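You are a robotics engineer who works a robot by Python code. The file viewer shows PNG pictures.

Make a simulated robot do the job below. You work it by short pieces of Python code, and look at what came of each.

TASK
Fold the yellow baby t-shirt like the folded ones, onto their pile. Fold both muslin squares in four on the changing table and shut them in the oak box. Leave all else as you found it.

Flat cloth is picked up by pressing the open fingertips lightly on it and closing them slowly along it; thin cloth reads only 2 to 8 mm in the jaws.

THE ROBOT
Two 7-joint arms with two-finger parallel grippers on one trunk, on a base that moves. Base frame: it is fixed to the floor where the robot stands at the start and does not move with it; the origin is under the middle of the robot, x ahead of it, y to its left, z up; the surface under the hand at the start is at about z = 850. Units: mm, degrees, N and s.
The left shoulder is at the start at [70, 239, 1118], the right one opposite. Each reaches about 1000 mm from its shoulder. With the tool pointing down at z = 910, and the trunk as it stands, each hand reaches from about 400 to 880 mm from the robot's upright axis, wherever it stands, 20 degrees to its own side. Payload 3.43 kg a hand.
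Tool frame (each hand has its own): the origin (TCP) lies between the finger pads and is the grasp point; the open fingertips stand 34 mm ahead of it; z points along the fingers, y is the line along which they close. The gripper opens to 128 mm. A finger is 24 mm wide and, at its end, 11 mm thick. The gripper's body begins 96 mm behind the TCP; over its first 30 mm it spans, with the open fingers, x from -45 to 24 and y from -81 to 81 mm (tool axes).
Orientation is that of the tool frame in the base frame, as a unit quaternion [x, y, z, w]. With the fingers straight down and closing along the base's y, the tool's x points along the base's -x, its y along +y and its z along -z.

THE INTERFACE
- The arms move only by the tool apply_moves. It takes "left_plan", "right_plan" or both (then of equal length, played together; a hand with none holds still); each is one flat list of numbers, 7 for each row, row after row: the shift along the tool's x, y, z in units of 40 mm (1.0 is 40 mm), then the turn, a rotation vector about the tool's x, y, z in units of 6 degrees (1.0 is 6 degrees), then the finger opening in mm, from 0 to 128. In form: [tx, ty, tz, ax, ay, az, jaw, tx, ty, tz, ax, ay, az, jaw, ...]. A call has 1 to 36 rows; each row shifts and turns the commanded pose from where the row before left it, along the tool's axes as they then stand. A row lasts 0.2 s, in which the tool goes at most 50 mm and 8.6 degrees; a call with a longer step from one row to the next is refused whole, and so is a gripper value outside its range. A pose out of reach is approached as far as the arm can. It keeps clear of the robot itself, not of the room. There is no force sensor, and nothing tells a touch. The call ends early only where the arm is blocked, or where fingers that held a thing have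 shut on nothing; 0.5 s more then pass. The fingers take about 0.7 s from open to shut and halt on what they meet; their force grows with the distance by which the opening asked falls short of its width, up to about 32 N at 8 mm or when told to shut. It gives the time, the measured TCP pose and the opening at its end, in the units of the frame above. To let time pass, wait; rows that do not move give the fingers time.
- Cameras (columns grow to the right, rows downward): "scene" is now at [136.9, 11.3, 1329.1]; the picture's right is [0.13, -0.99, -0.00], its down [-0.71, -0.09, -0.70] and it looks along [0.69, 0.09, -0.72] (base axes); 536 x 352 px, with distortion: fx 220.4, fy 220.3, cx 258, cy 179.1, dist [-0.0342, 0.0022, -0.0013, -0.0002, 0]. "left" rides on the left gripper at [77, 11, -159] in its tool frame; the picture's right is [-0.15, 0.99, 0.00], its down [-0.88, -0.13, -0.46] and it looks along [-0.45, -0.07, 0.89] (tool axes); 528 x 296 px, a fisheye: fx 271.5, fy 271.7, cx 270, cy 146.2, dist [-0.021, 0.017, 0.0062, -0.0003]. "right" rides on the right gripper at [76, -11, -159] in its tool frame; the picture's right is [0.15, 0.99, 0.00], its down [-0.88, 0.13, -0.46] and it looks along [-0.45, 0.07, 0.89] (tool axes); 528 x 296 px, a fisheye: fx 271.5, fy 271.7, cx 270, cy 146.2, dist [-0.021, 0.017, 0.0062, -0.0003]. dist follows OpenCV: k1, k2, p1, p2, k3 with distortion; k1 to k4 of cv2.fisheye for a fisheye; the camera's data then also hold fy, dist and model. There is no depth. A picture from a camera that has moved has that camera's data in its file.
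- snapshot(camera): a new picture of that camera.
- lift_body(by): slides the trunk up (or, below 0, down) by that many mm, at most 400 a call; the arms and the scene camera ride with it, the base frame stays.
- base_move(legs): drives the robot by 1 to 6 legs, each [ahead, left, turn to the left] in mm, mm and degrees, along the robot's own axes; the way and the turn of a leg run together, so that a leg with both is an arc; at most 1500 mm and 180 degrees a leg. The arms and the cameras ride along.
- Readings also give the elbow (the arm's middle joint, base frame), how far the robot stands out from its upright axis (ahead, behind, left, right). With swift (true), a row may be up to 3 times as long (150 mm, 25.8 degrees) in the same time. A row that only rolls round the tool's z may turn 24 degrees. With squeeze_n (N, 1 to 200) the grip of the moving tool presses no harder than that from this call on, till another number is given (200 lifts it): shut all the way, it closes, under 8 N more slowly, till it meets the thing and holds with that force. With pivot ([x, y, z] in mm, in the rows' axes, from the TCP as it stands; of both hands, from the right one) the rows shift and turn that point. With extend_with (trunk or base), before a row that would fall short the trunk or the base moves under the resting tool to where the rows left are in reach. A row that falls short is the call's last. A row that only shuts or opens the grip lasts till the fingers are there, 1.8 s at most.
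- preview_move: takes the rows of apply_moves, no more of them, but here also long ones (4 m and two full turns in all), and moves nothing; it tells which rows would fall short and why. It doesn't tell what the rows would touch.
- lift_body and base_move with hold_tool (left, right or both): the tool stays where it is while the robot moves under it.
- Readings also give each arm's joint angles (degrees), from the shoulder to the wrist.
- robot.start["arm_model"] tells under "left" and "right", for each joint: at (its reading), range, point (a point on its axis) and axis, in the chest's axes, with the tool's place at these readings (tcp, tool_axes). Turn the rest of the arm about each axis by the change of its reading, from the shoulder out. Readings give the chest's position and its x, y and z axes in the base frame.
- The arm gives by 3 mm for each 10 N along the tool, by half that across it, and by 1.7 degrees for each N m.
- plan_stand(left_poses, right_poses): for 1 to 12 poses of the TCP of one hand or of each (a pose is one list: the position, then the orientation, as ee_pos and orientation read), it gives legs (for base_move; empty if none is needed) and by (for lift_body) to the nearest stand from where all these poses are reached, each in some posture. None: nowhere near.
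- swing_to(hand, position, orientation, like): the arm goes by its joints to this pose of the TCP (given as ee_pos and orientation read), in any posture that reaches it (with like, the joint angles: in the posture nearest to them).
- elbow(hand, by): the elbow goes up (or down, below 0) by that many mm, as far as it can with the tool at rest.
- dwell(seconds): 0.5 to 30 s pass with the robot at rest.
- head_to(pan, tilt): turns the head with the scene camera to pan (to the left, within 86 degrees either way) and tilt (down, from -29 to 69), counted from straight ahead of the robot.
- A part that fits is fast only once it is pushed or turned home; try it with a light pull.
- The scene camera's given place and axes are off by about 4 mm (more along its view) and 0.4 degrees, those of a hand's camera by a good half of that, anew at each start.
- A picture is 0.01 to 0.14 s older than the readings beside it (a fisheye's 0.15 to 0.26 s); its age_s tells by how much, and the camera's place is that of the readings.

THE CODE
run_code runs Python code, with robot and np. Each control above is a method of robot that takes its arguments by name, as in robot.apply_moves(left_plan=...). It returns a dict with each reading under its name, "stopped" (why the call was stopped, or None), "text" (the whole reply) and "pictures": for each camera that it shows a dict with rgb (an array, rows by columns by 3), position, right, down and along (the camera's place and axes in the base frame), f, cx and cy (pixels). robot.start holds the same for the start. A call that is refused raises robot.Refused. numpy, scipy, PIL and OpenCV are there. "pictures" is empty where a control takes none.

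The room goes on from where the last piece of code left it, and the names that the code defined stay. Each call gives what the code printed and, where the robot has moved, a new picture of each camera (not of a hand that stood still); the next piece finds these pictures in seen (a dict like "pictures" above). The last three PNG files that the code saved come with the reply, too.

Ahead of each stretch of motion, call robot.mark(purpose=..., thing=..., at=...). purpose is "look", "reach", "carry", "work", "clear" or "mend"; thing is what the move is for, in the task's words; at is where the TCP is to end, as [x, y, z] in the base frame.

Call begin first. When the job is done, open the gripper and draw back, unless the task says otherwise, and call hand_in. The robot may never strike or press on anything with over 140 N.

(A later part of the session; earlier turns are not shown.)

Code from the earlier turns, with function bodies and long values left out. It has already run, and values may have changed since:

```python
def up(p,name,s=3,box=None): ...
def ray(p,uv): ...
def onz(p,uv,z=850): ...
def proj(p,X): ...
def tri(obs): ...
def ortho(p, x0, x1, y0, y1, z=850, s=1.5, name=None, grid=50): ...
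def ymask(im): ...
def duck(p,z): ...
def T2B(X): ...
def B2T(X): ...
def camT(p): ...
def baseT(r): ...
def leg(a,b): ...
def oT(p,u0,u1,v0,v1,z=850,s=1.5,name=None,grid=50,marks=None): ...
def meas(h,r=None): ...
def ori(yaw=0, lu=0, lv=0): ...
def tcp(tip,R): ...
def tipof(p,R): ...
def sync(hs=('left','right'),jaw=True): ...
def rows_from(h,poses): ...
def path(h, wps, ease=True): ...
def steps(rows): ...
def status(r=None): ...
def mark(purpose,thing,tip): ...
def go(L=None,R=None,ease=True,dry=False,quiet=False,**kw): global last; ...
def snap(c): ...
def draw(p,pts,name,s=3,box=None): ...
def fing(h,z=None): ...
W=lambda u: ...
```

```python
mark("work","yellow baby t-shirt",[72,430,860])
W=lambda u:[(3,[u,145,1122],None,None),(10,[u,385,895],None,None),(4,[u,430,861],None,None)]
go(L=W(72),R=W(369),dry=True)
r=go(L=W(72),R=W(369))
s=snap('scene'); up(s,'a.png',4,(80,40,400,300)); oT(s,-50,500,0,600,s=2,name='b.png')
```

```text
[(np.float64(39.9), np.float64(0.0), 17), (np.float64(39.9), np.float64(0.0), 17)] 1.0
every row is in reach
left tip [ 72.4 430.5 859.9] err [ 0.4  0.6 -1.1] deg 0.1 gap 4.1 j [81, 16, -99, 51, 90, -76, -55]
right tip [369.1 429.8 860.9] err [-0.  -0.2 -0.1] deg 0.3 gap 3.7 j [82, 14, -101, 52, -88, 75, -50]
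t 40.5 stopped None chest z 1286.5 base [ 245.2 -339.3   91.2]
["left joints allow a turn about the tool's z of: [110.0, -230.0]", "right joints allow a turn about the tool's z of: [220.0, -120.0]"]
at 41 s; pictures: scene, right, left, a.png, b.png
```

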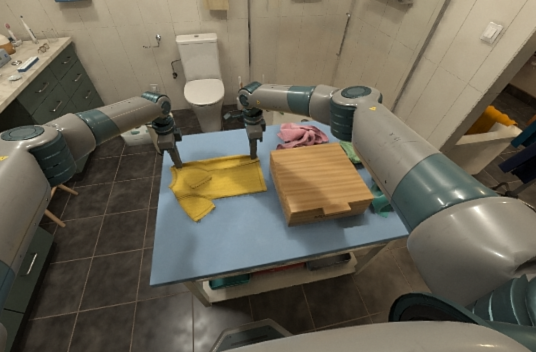

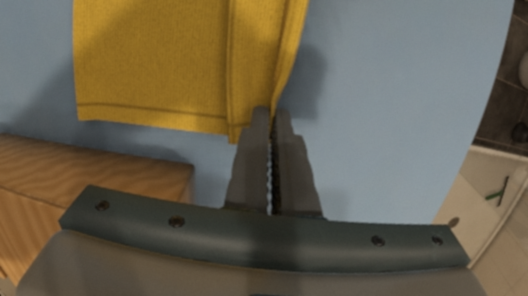

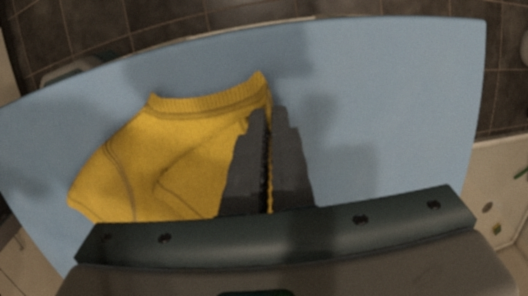

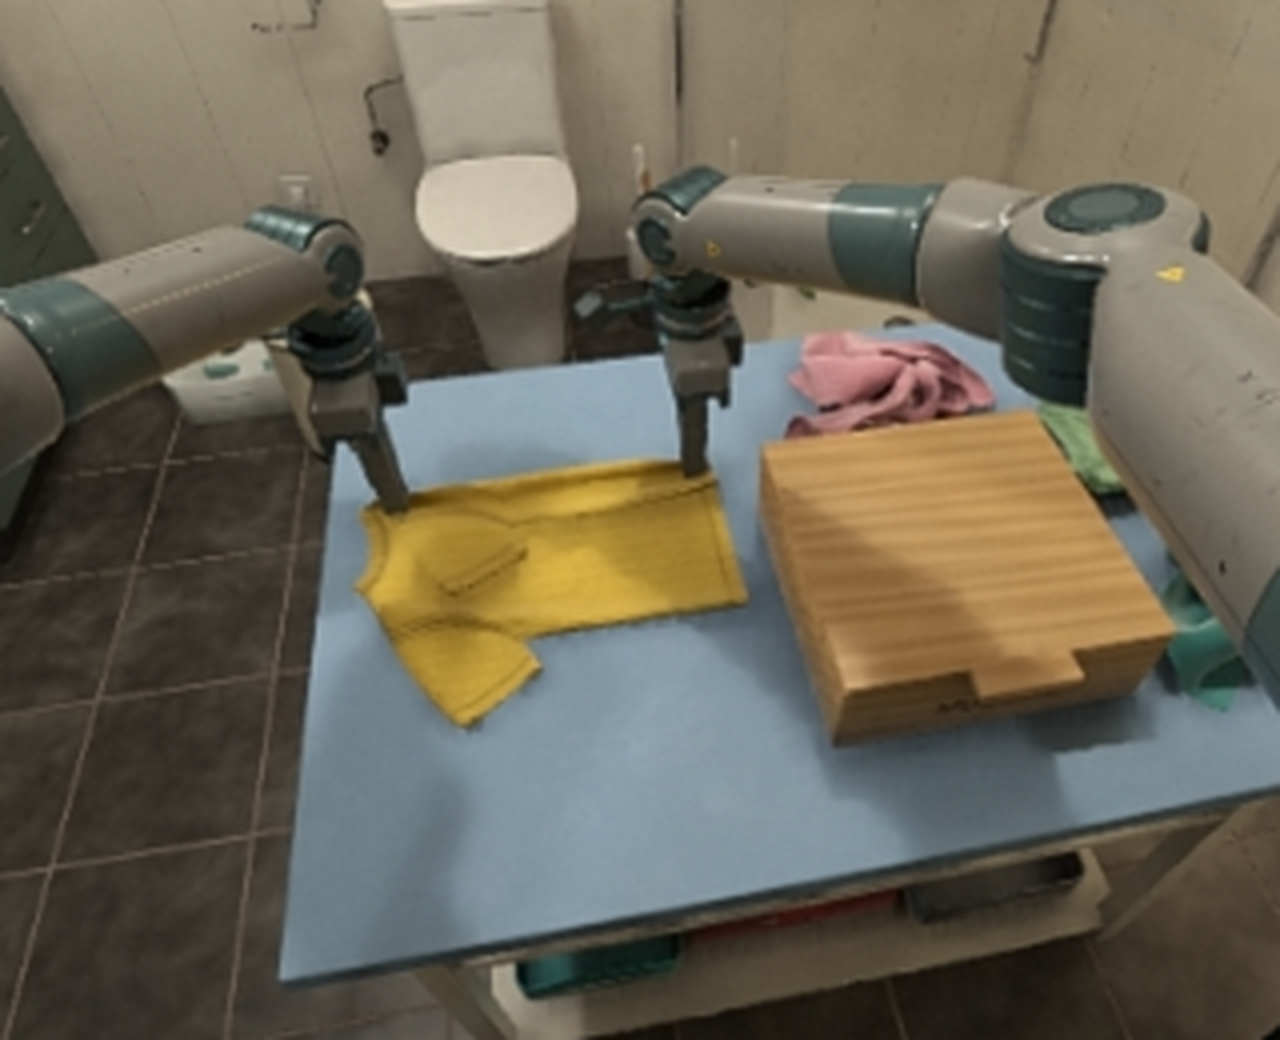

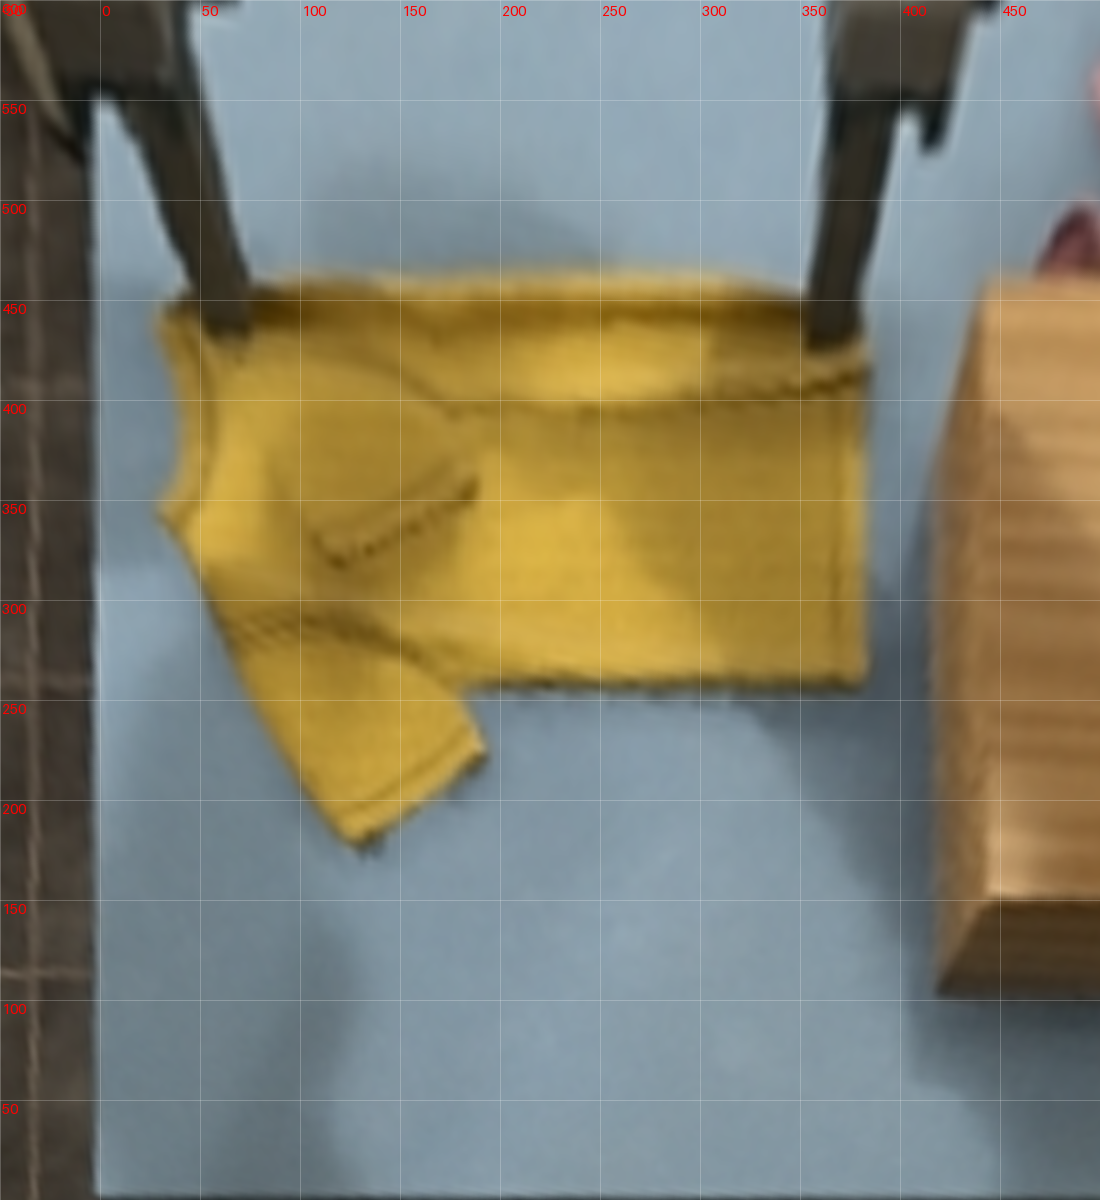

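```python
mark("clear","yellow baby t-shirt",[72,400,940])
W=lambda u:[(4,[u,450,860],None,46),(3,[u,448,900],None,46),(3,[u,400,945],None,46)]
r=go(L=W(72),R=W(369))
s=snap('scene'); up(s,'a.png',6,(140,120,320,260)); oT(s,-50,500,100,550,s=2.4,name='b.png'); up(snap('right'),'c.png',2.5)
```

```text
left tip [ 71.9 400.6 944. ] err [-0.1  0.7 -1. ] deg 0.2 gap 45.9 j [88, 22, -98, 66, 92, -81, -47]
right tip [369.8 400.9 944.2] err [ 0.7  1.  -0.8] deg 0.3 gap 45.9 j [89, 20, -100, 67, -87, 80, -42]
t 43.2 stopped None chest z 1286.5 base [ 245.2 -339.3   91.2]
["left joints allow a turn about the tool's z of: [120.0, -220.0]", "right joints allow a turn about the tool's z of: [210.0, -120.0]"]
at 43 s; pictures: scene, right, left, a.png, b.png, c.png
```

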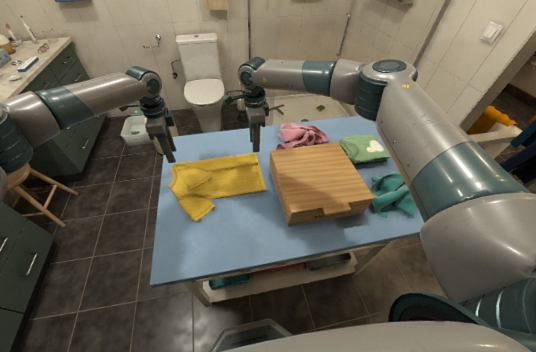

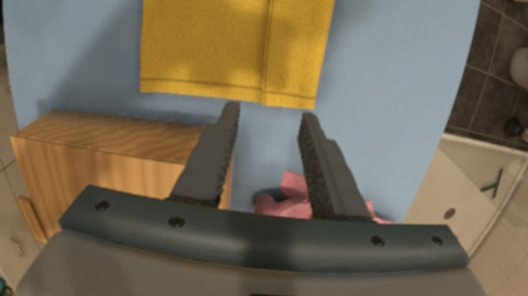

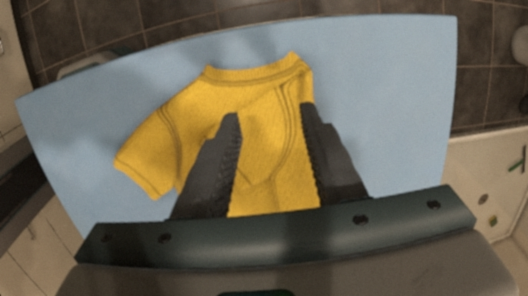

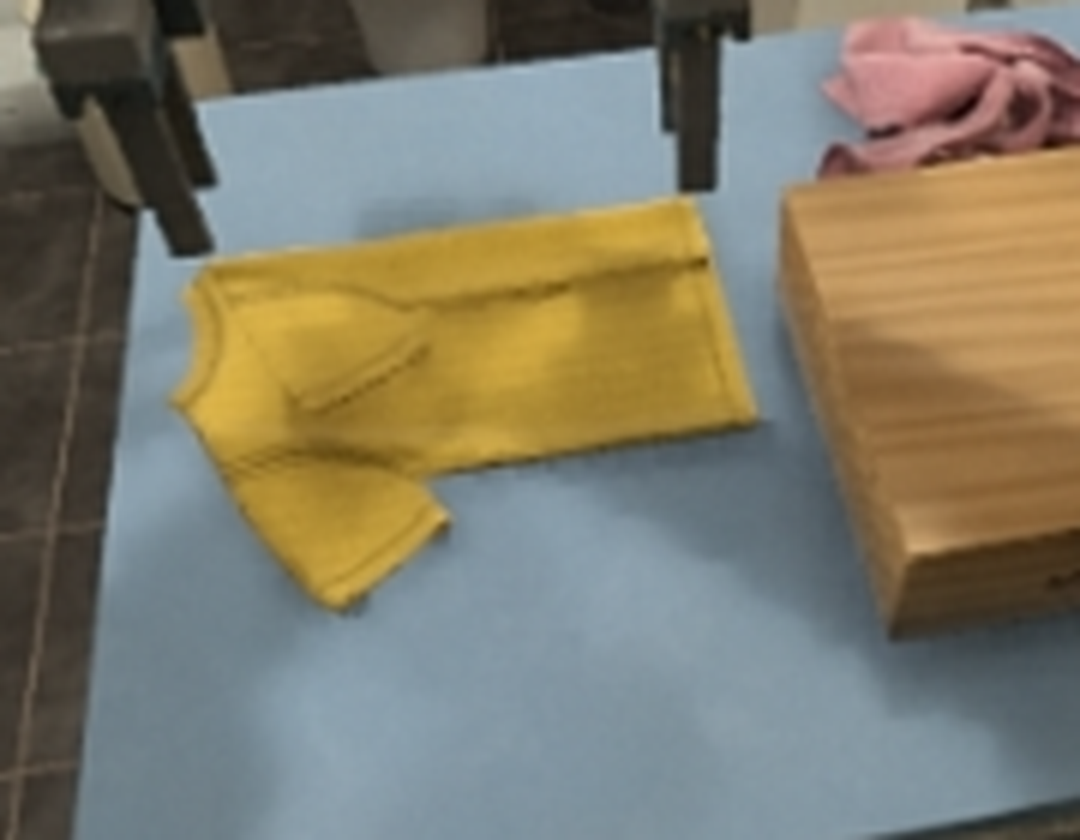

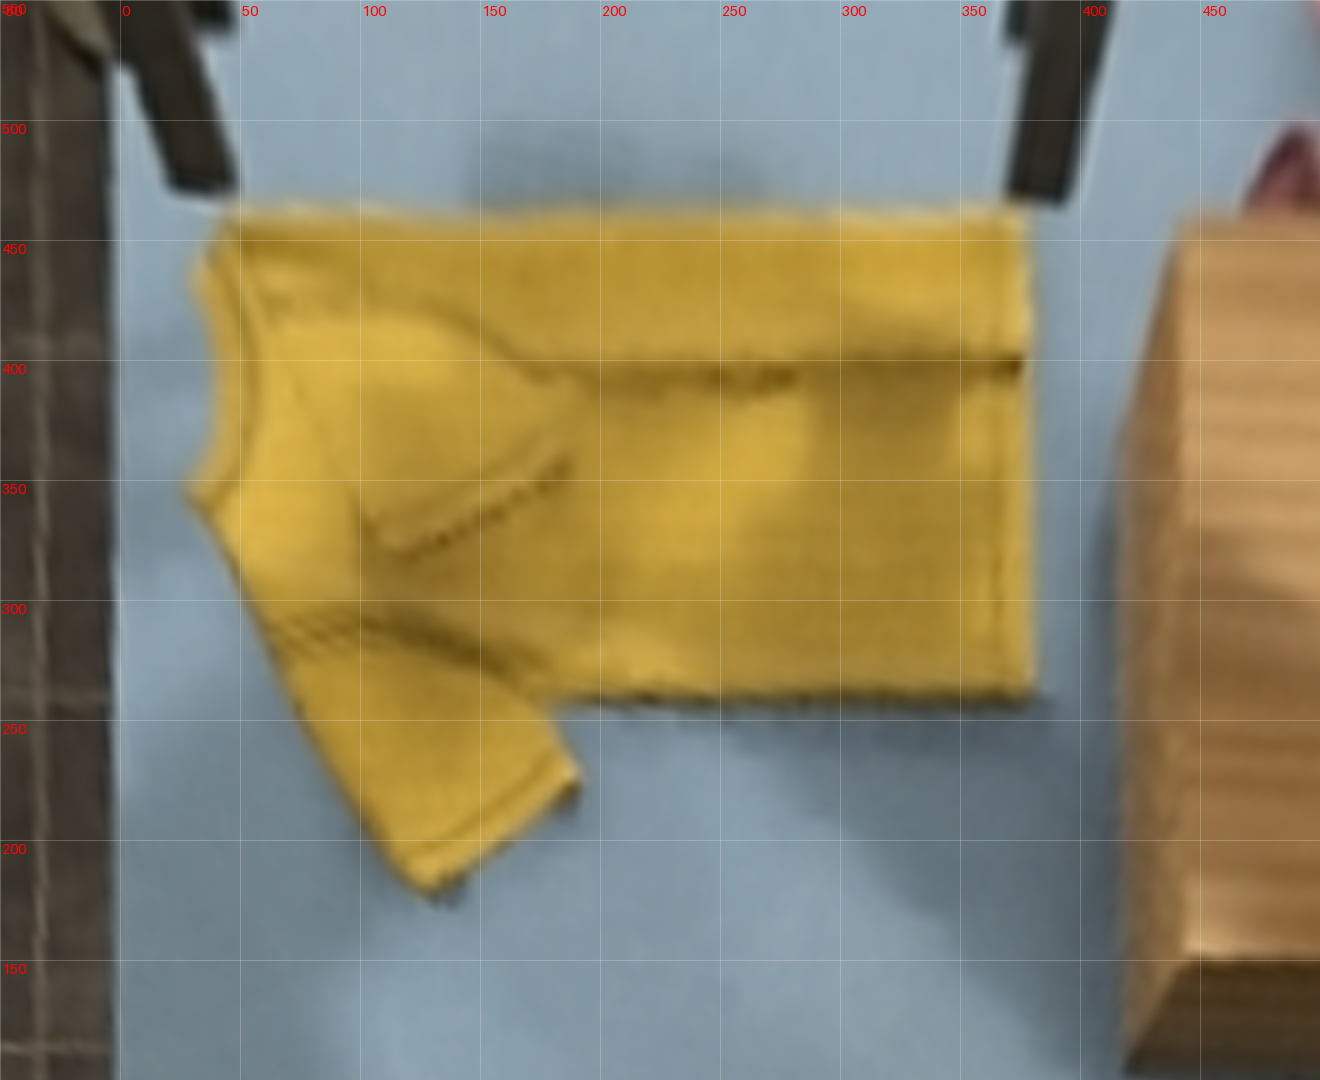

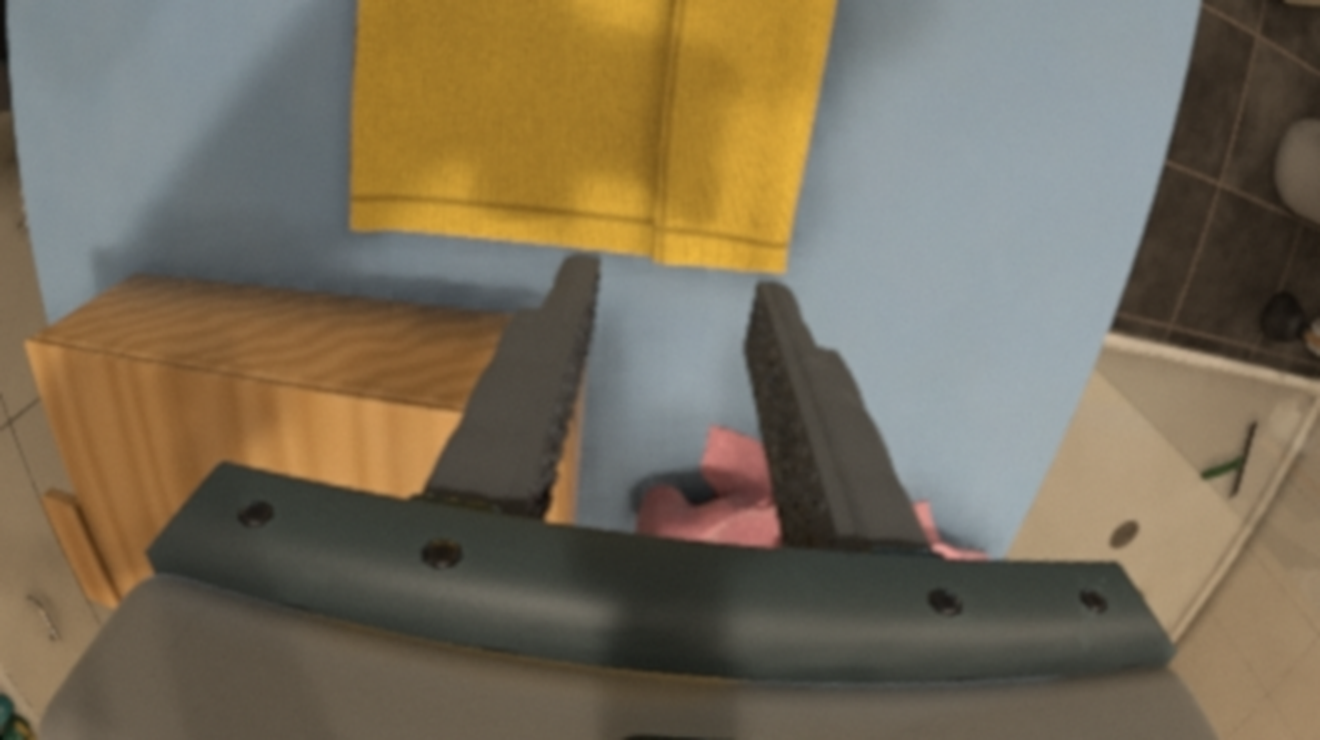

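```python
mark("reach","yellow baby t-shirt",[131,204,853])
r=go(L=[(6,[122,225,905],None,33),(3,[131,204,864],None,33)],R=[(6,[363,292,900],None,33),(3,[362,281,864],None,33)])
draw(snap('left'),fing('left',852),'a.png',4,(140,20,420,200))
draw(snap('right'),fing('right',852),'b.png',4,(140,20,420,200))
```

```text
left tip [132.4 204.1 863.1] err [ 1.4  0.1 -0.9] deg 0.2 gap 31.8 j [83, 29, -105, 107, 78, -75, -10]
right tip [361.7 280.7 863.2] err [-0.5 -0.3 -0.8] deg 0.3 gap 34.8 j [84, 27, -105, 93, -97, 73, -22]
t 45.5 stopped None chest z 1287.0 base [ 245.2 -339.3   91.2]
["left joints allow a turn about the tool's z of: [160.0, -190.0]", "right joints allow a turn about the tool's z of: [190.0, -150.0]"]
at 45 s; pictures: scene, right, left, a.png, b.png
```

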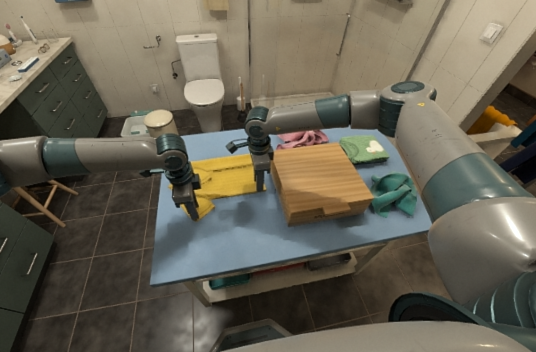

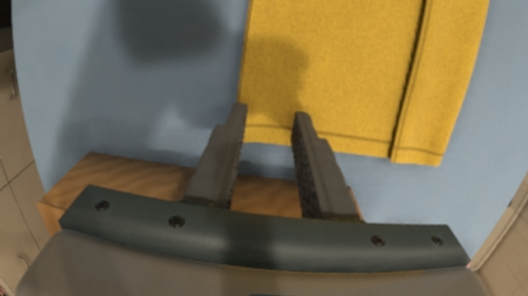

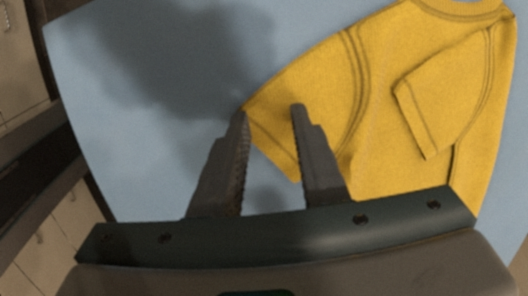

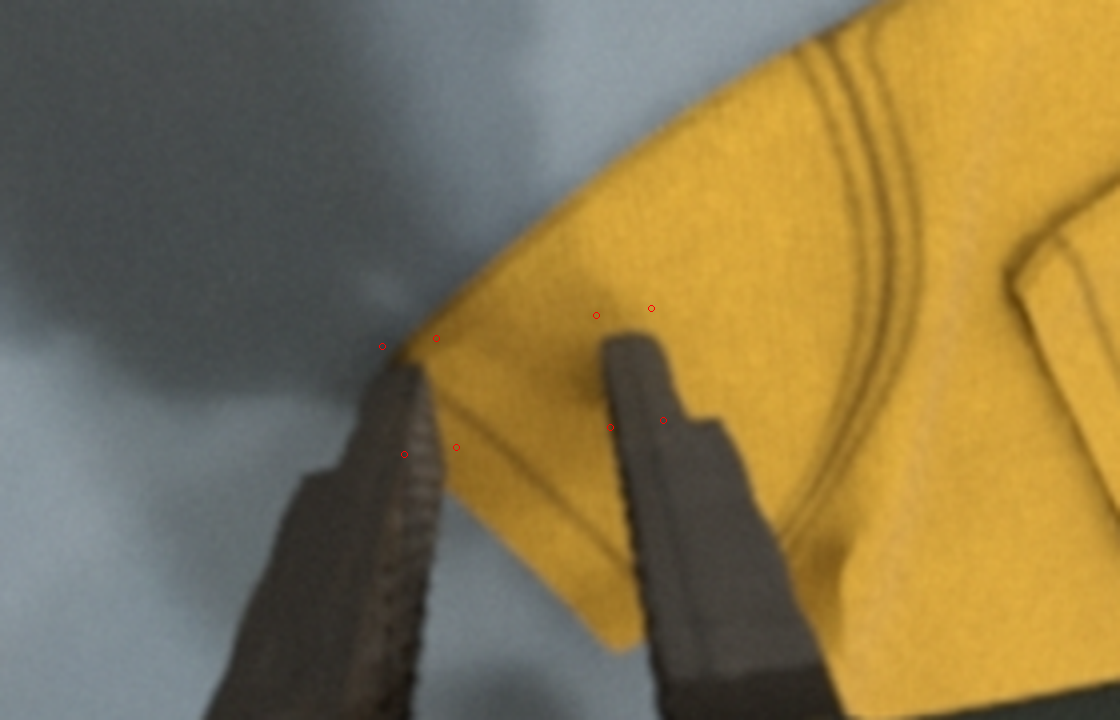

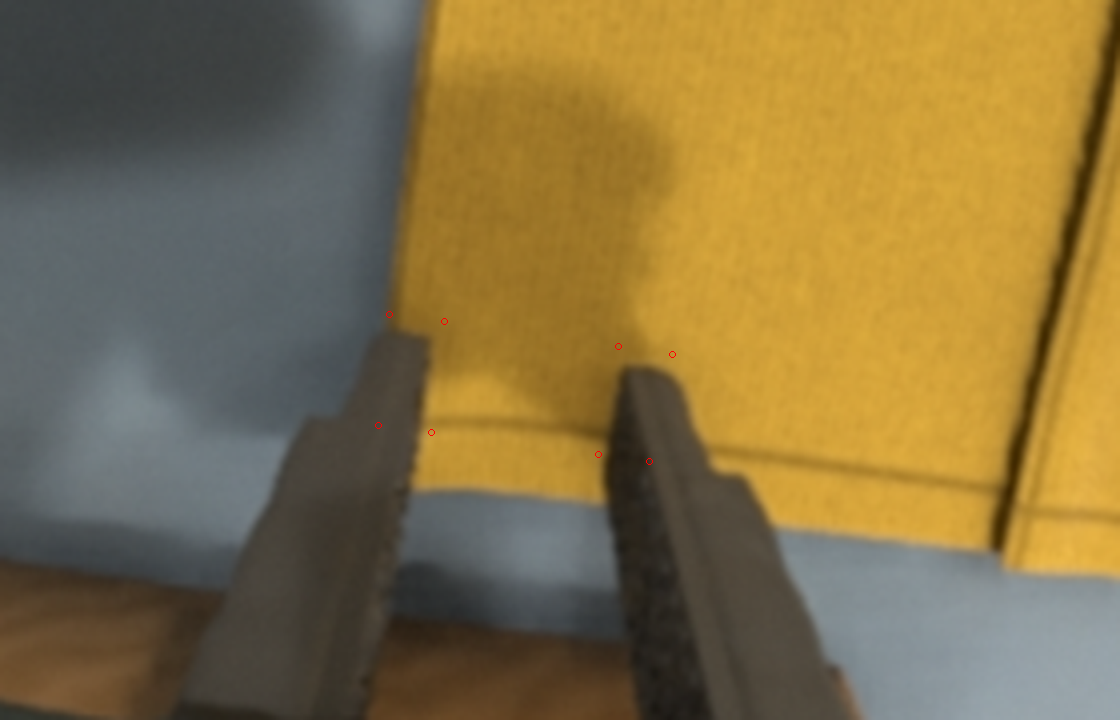

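```python
r=go(L=[(2,[126.5,205,851],None,None),(1,None,None,None)],R=[(2,[366,280,851],None,None),(1,None,None,None)],quiet=True)
r=go(L=[(8,[126.5,219,851],None,1),(2,None,None,0)],R=[(8,[366,295,851],None,1),(2,None,None,0)],ease=False)
draw(snap('left'),[],'a.png',4,(140,20,420,200))
draw(snap('right'),[],'b.png',4,(140,20,420,200))
s=snap('scene');oT(s,-50,500,100,550,s=2.4,name='c.png')
```

```text
["left joints allow a turn about the tool's z of: [160.0, -190.0]", "right joints allow a turn about the tool's z of: [200.0, -150.0]"]
left tip [127.6 218.9 852.1] err [0.9 0.1 1.1] deg 0.4 gap 2.2 j [82, 28, -104, 103, 79, -74, -14]
right tip [366.1 295.2 853.1] err [0.1 0.1 2.1] deg 0.2 gap 4.1 j [83, 27, -104, 89, -97, 72, -24]
t 53.7 stopped None chest z 1287.0 base [ 245.2 -339.3   91.2]
["left joints allow a turn about the tool's z of: [160.0, -190.0]", "right joints allow a turn about the tool's z of: [200.0, -140.0]"]
at 54 s; pictures: scene, right, left, a.png, b.png, c.png
```

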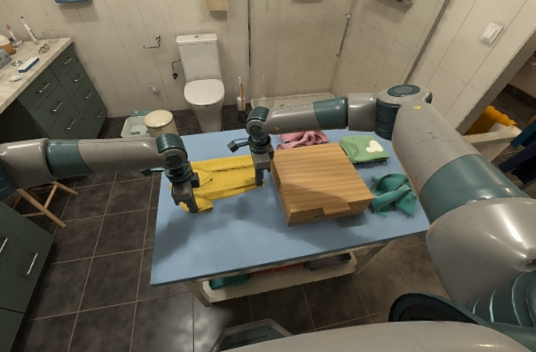

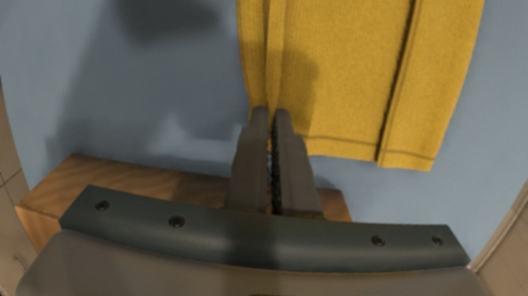

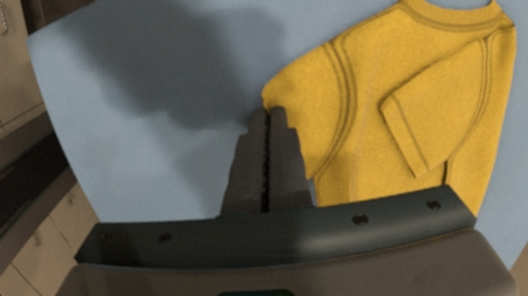

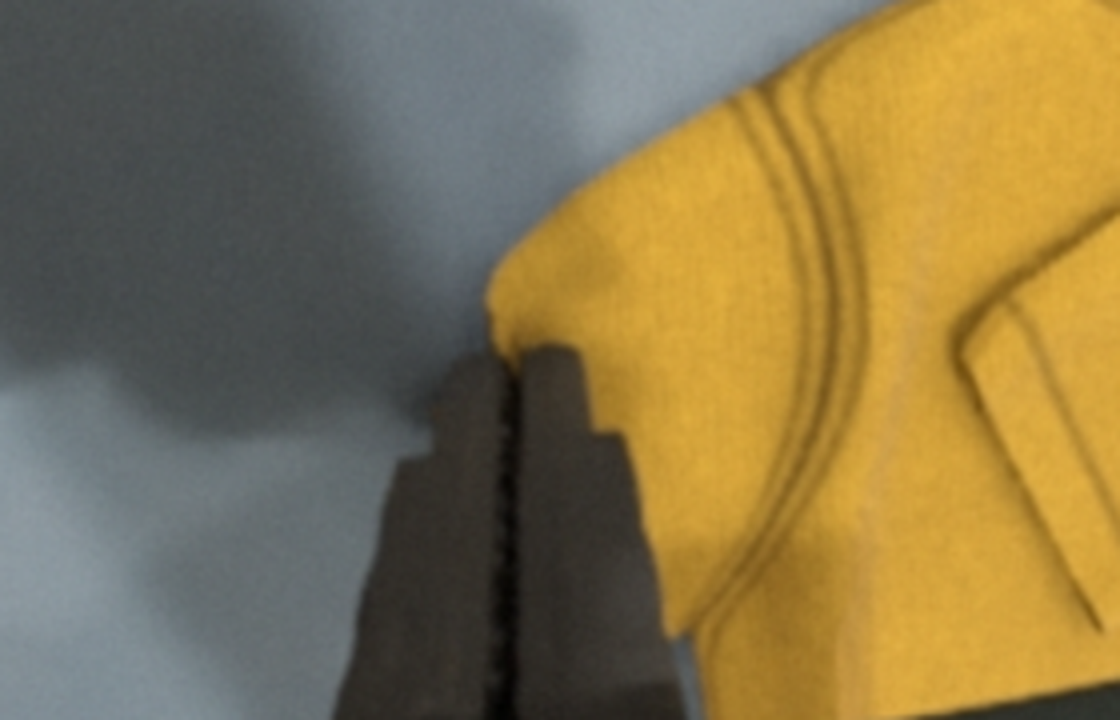

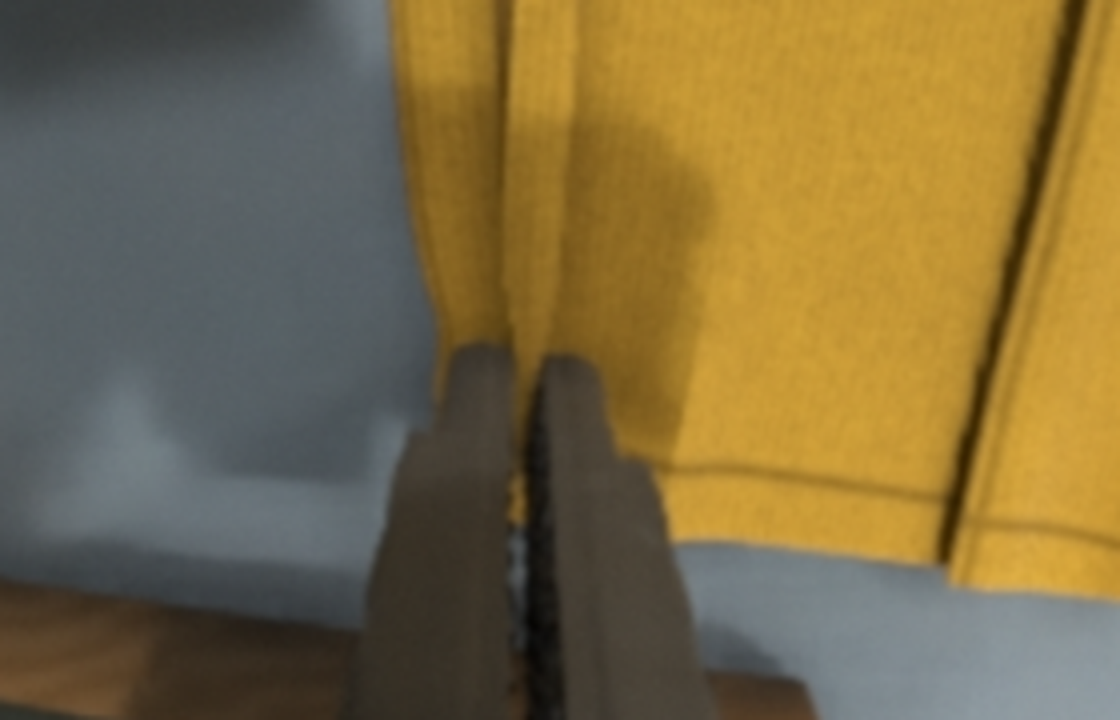

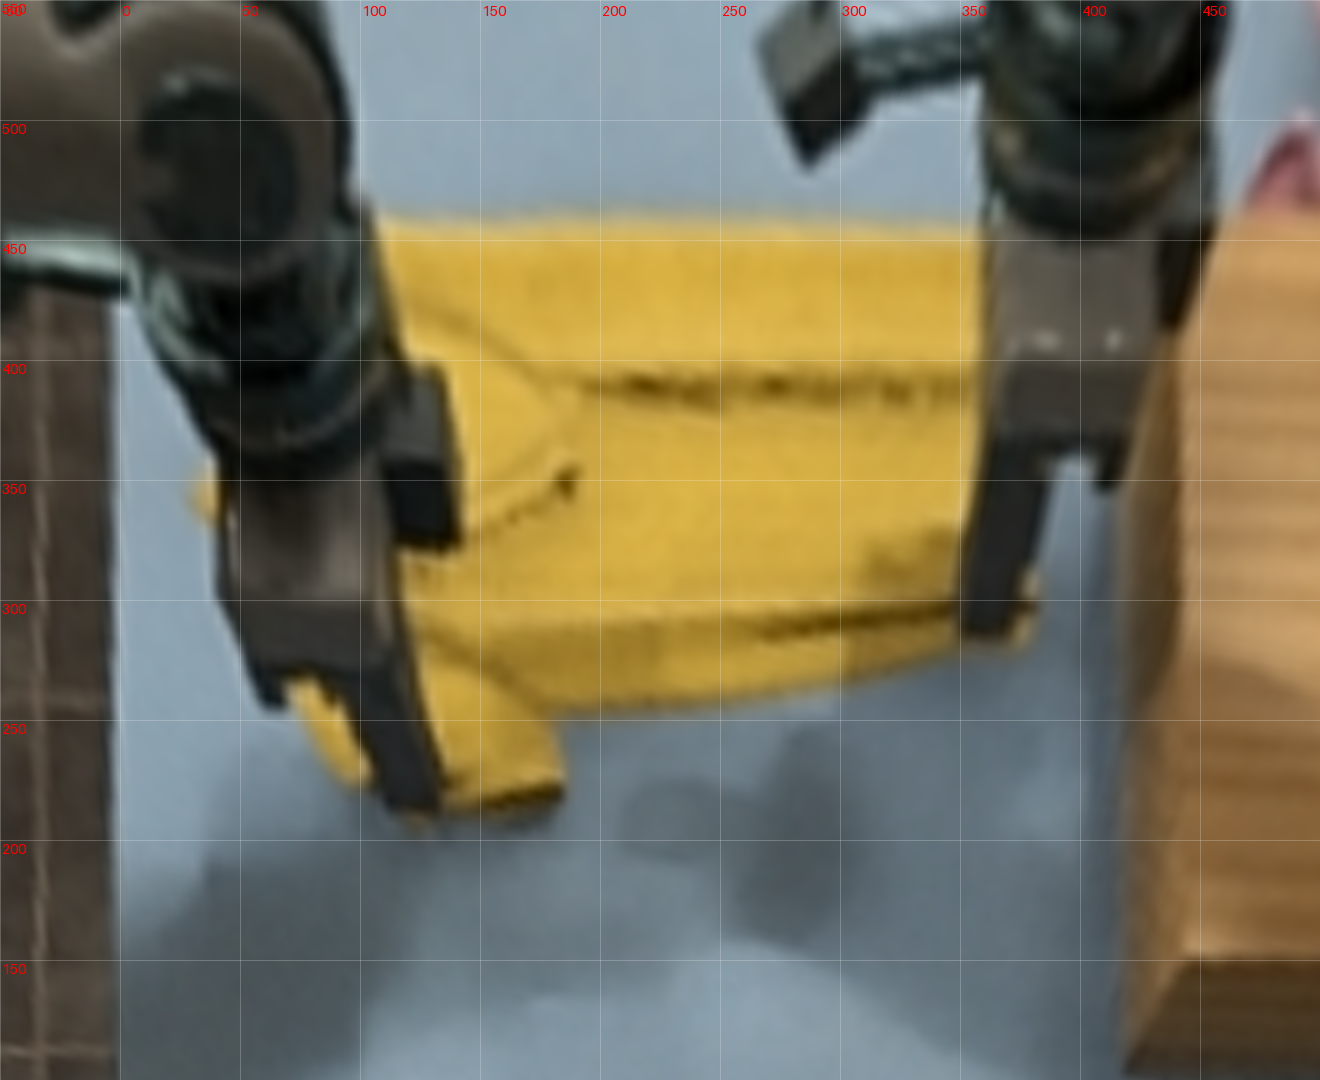

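```python
mark("work","yellow baby t-shirt",[126,402,864])
r=go(L=[(3,[126,238,898],None,None),(4,[126,310,932],None,None),(4,[126,380,900],None,None),(3,[126,402,865],None,None)],
     R=[(3,[366,297,868],None,None),(4,[366,310,882],None,None),(4,[366,324,873],None,None),(3,[366,329,863],None,None)])
draw(snap('left'),[],'a.png',2.5)
draw(snap('right'),[],'b.png',2.5)
s=snap('scene');oT(s,-50,500,100,550,s=2.4,name='c.png')
```

```text
left tip [127.3 402.7 864.3] err [ 1.4  0.7 -0.7] deg 0.2 gap 2.2 j [82, 14, -100, 59, 89, -76, -46]
right tip [366.3 328.9 862.7] err [ 0.3 -0.2 -0.3] deg 0.2 gap 4.1 j [84, 25, -104, 82, -94, 73, -30]
t 56.9 stopped None chest z 1287.0 base [ 245.2 -339.3   91.2]
["left joints allow a turn about the tool's z of: [120.0, -220.0]", "right joints allow a turn about the tool's z of: [200.0, -140.0]"]
at 57 s; pictures: scene, right, left, a.png, b.png, c.png
```

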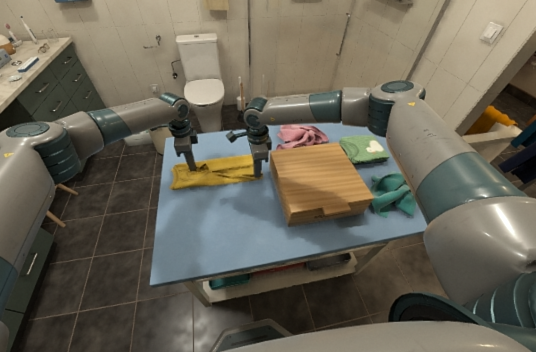

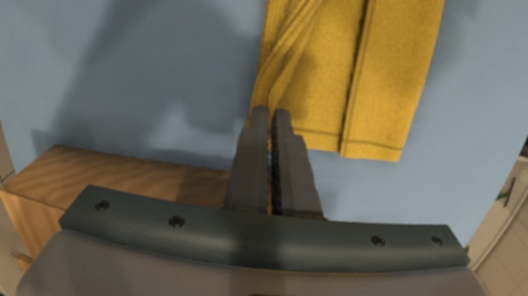

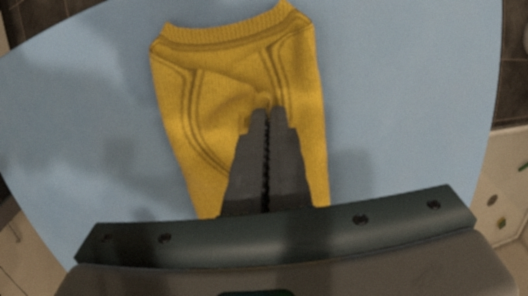

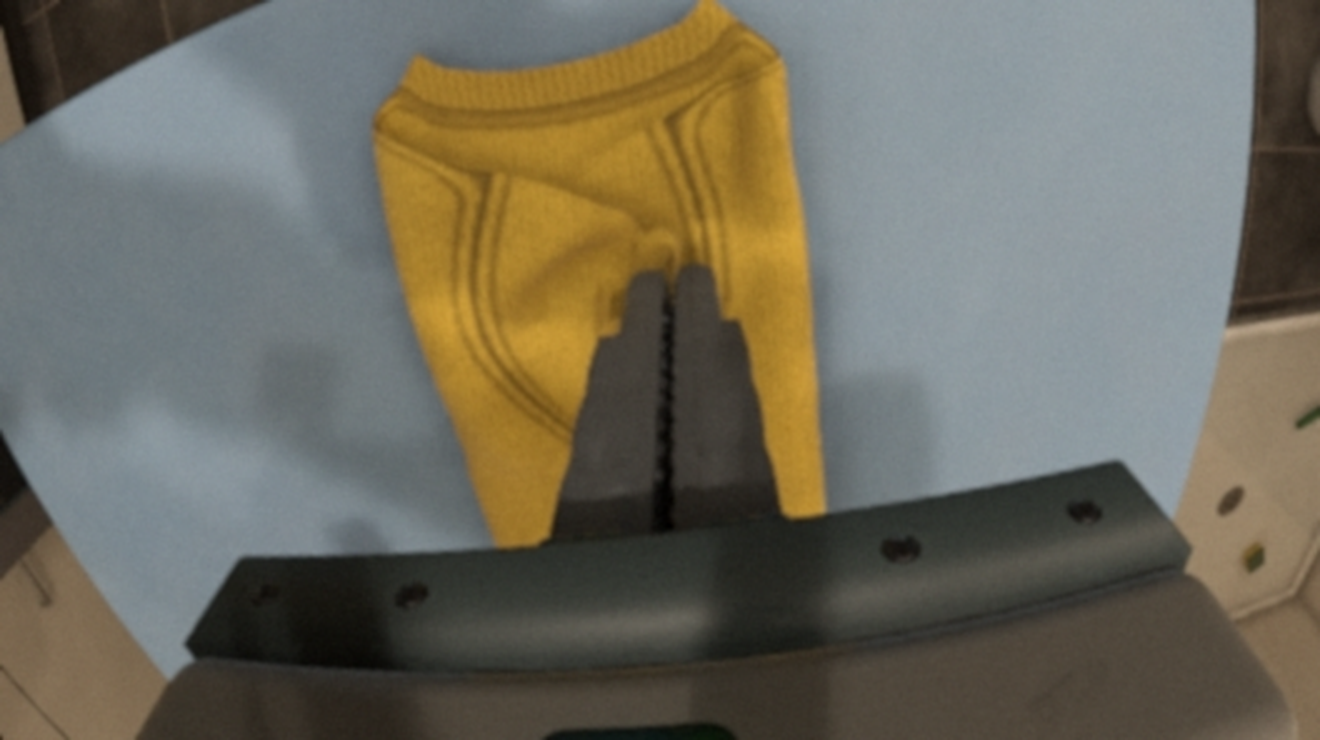

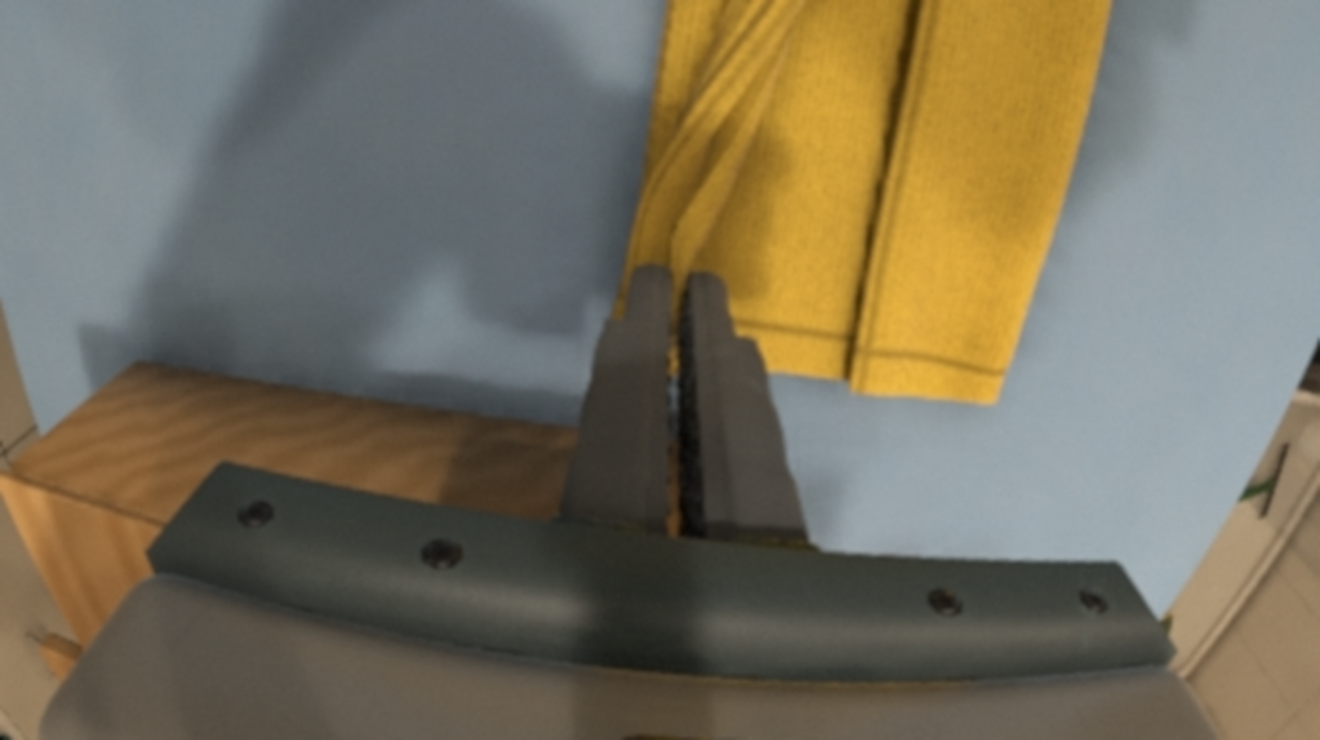

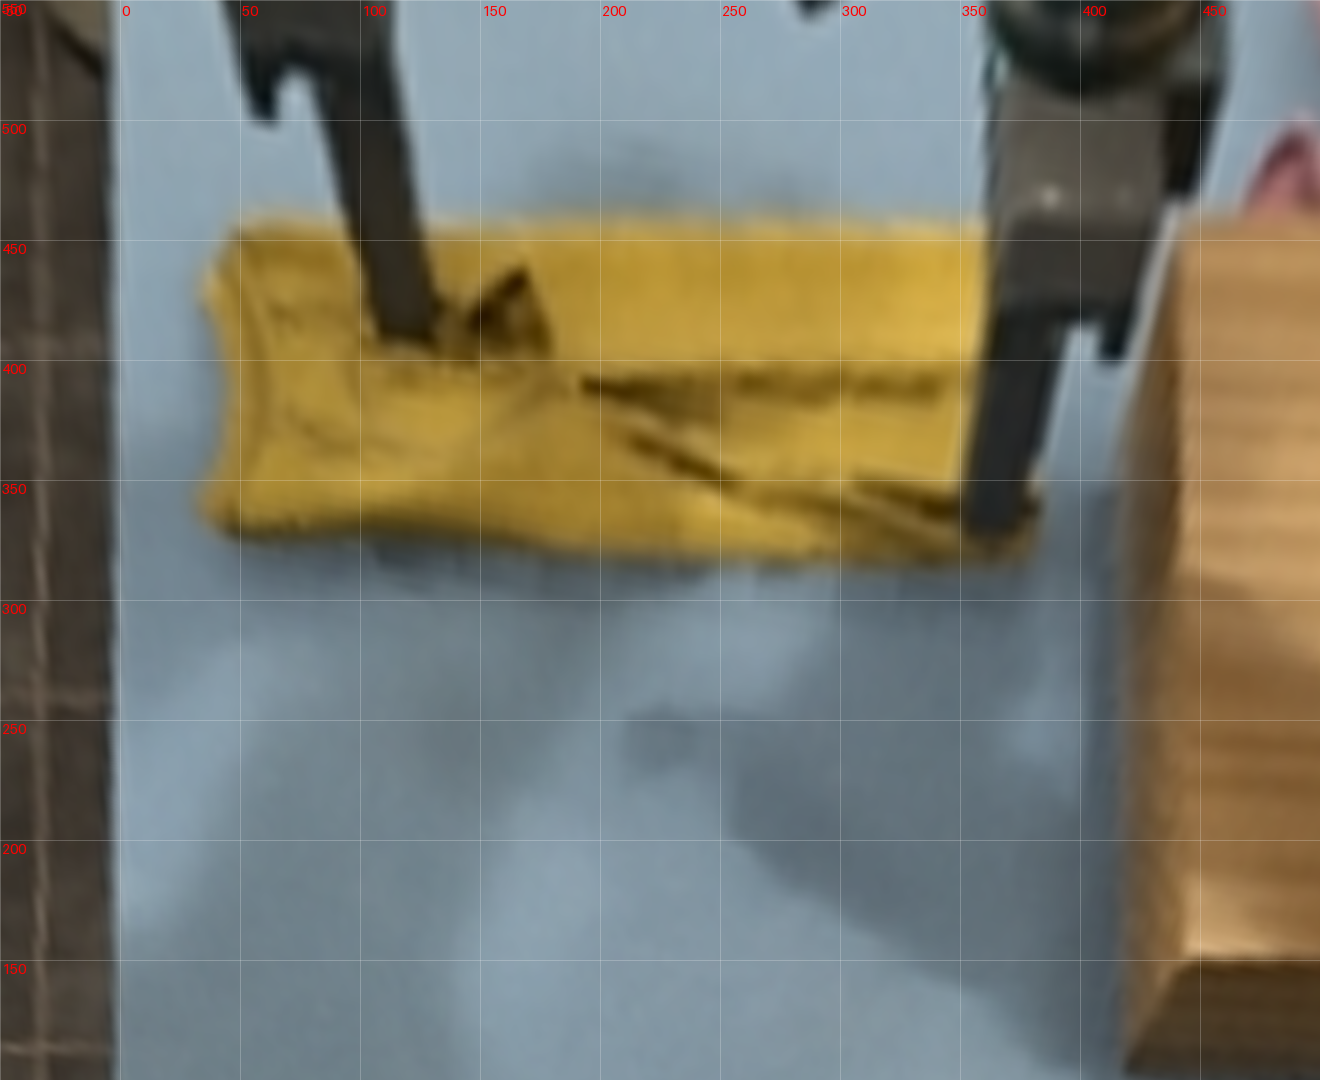

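```python
mark("clear","yellow baby t-shirt",[110,420,930])
r=go(L=[(2,[126,393,863],None,0),(1,[126,395,863],None,0),(3,[126,410,864],None,32),(5,[126,445,868],None,32),(4,[110,440,935],None,40)],
     R=[(2,[366,329,861],None,0),(1,[366,331,861],None,0),(3,[366,346,861],None,32),(5,[366,392,863],None,32),(4,[366,410,935],None,40)])
draw(snap('left'),[],'a.png',2.5)
draw(snap('right'),[],'b.png',2.5)
s=snap('scene');oT(s,-50,500,200,550,s=2.4,name='c.png')
```

```text
left tip [110.8 440.5 934.3] err [ 1.   0.7 -0.7] deg 0.3 gap 40.7 j [87, 12, -98, 49, 93, -81, -54]
right tip [365.9 410.4 934.7] err [-0.1  0.4 -0.3] deg 0.2 gap 38.1 j [88, 18, -100, 63, -87, 80, -44]
t 60.9 stopped None chest z 1286.5 base [ 245.2 -339.3   91.2]
["left joints allow a turn about the tool's z of: [110.0, -230.0]", "right joints allow a turn about the tool's z of: [220.0, -120.0]"]
at 61 s; pictures: scene, right, left, a.png, b.png, c.png
```

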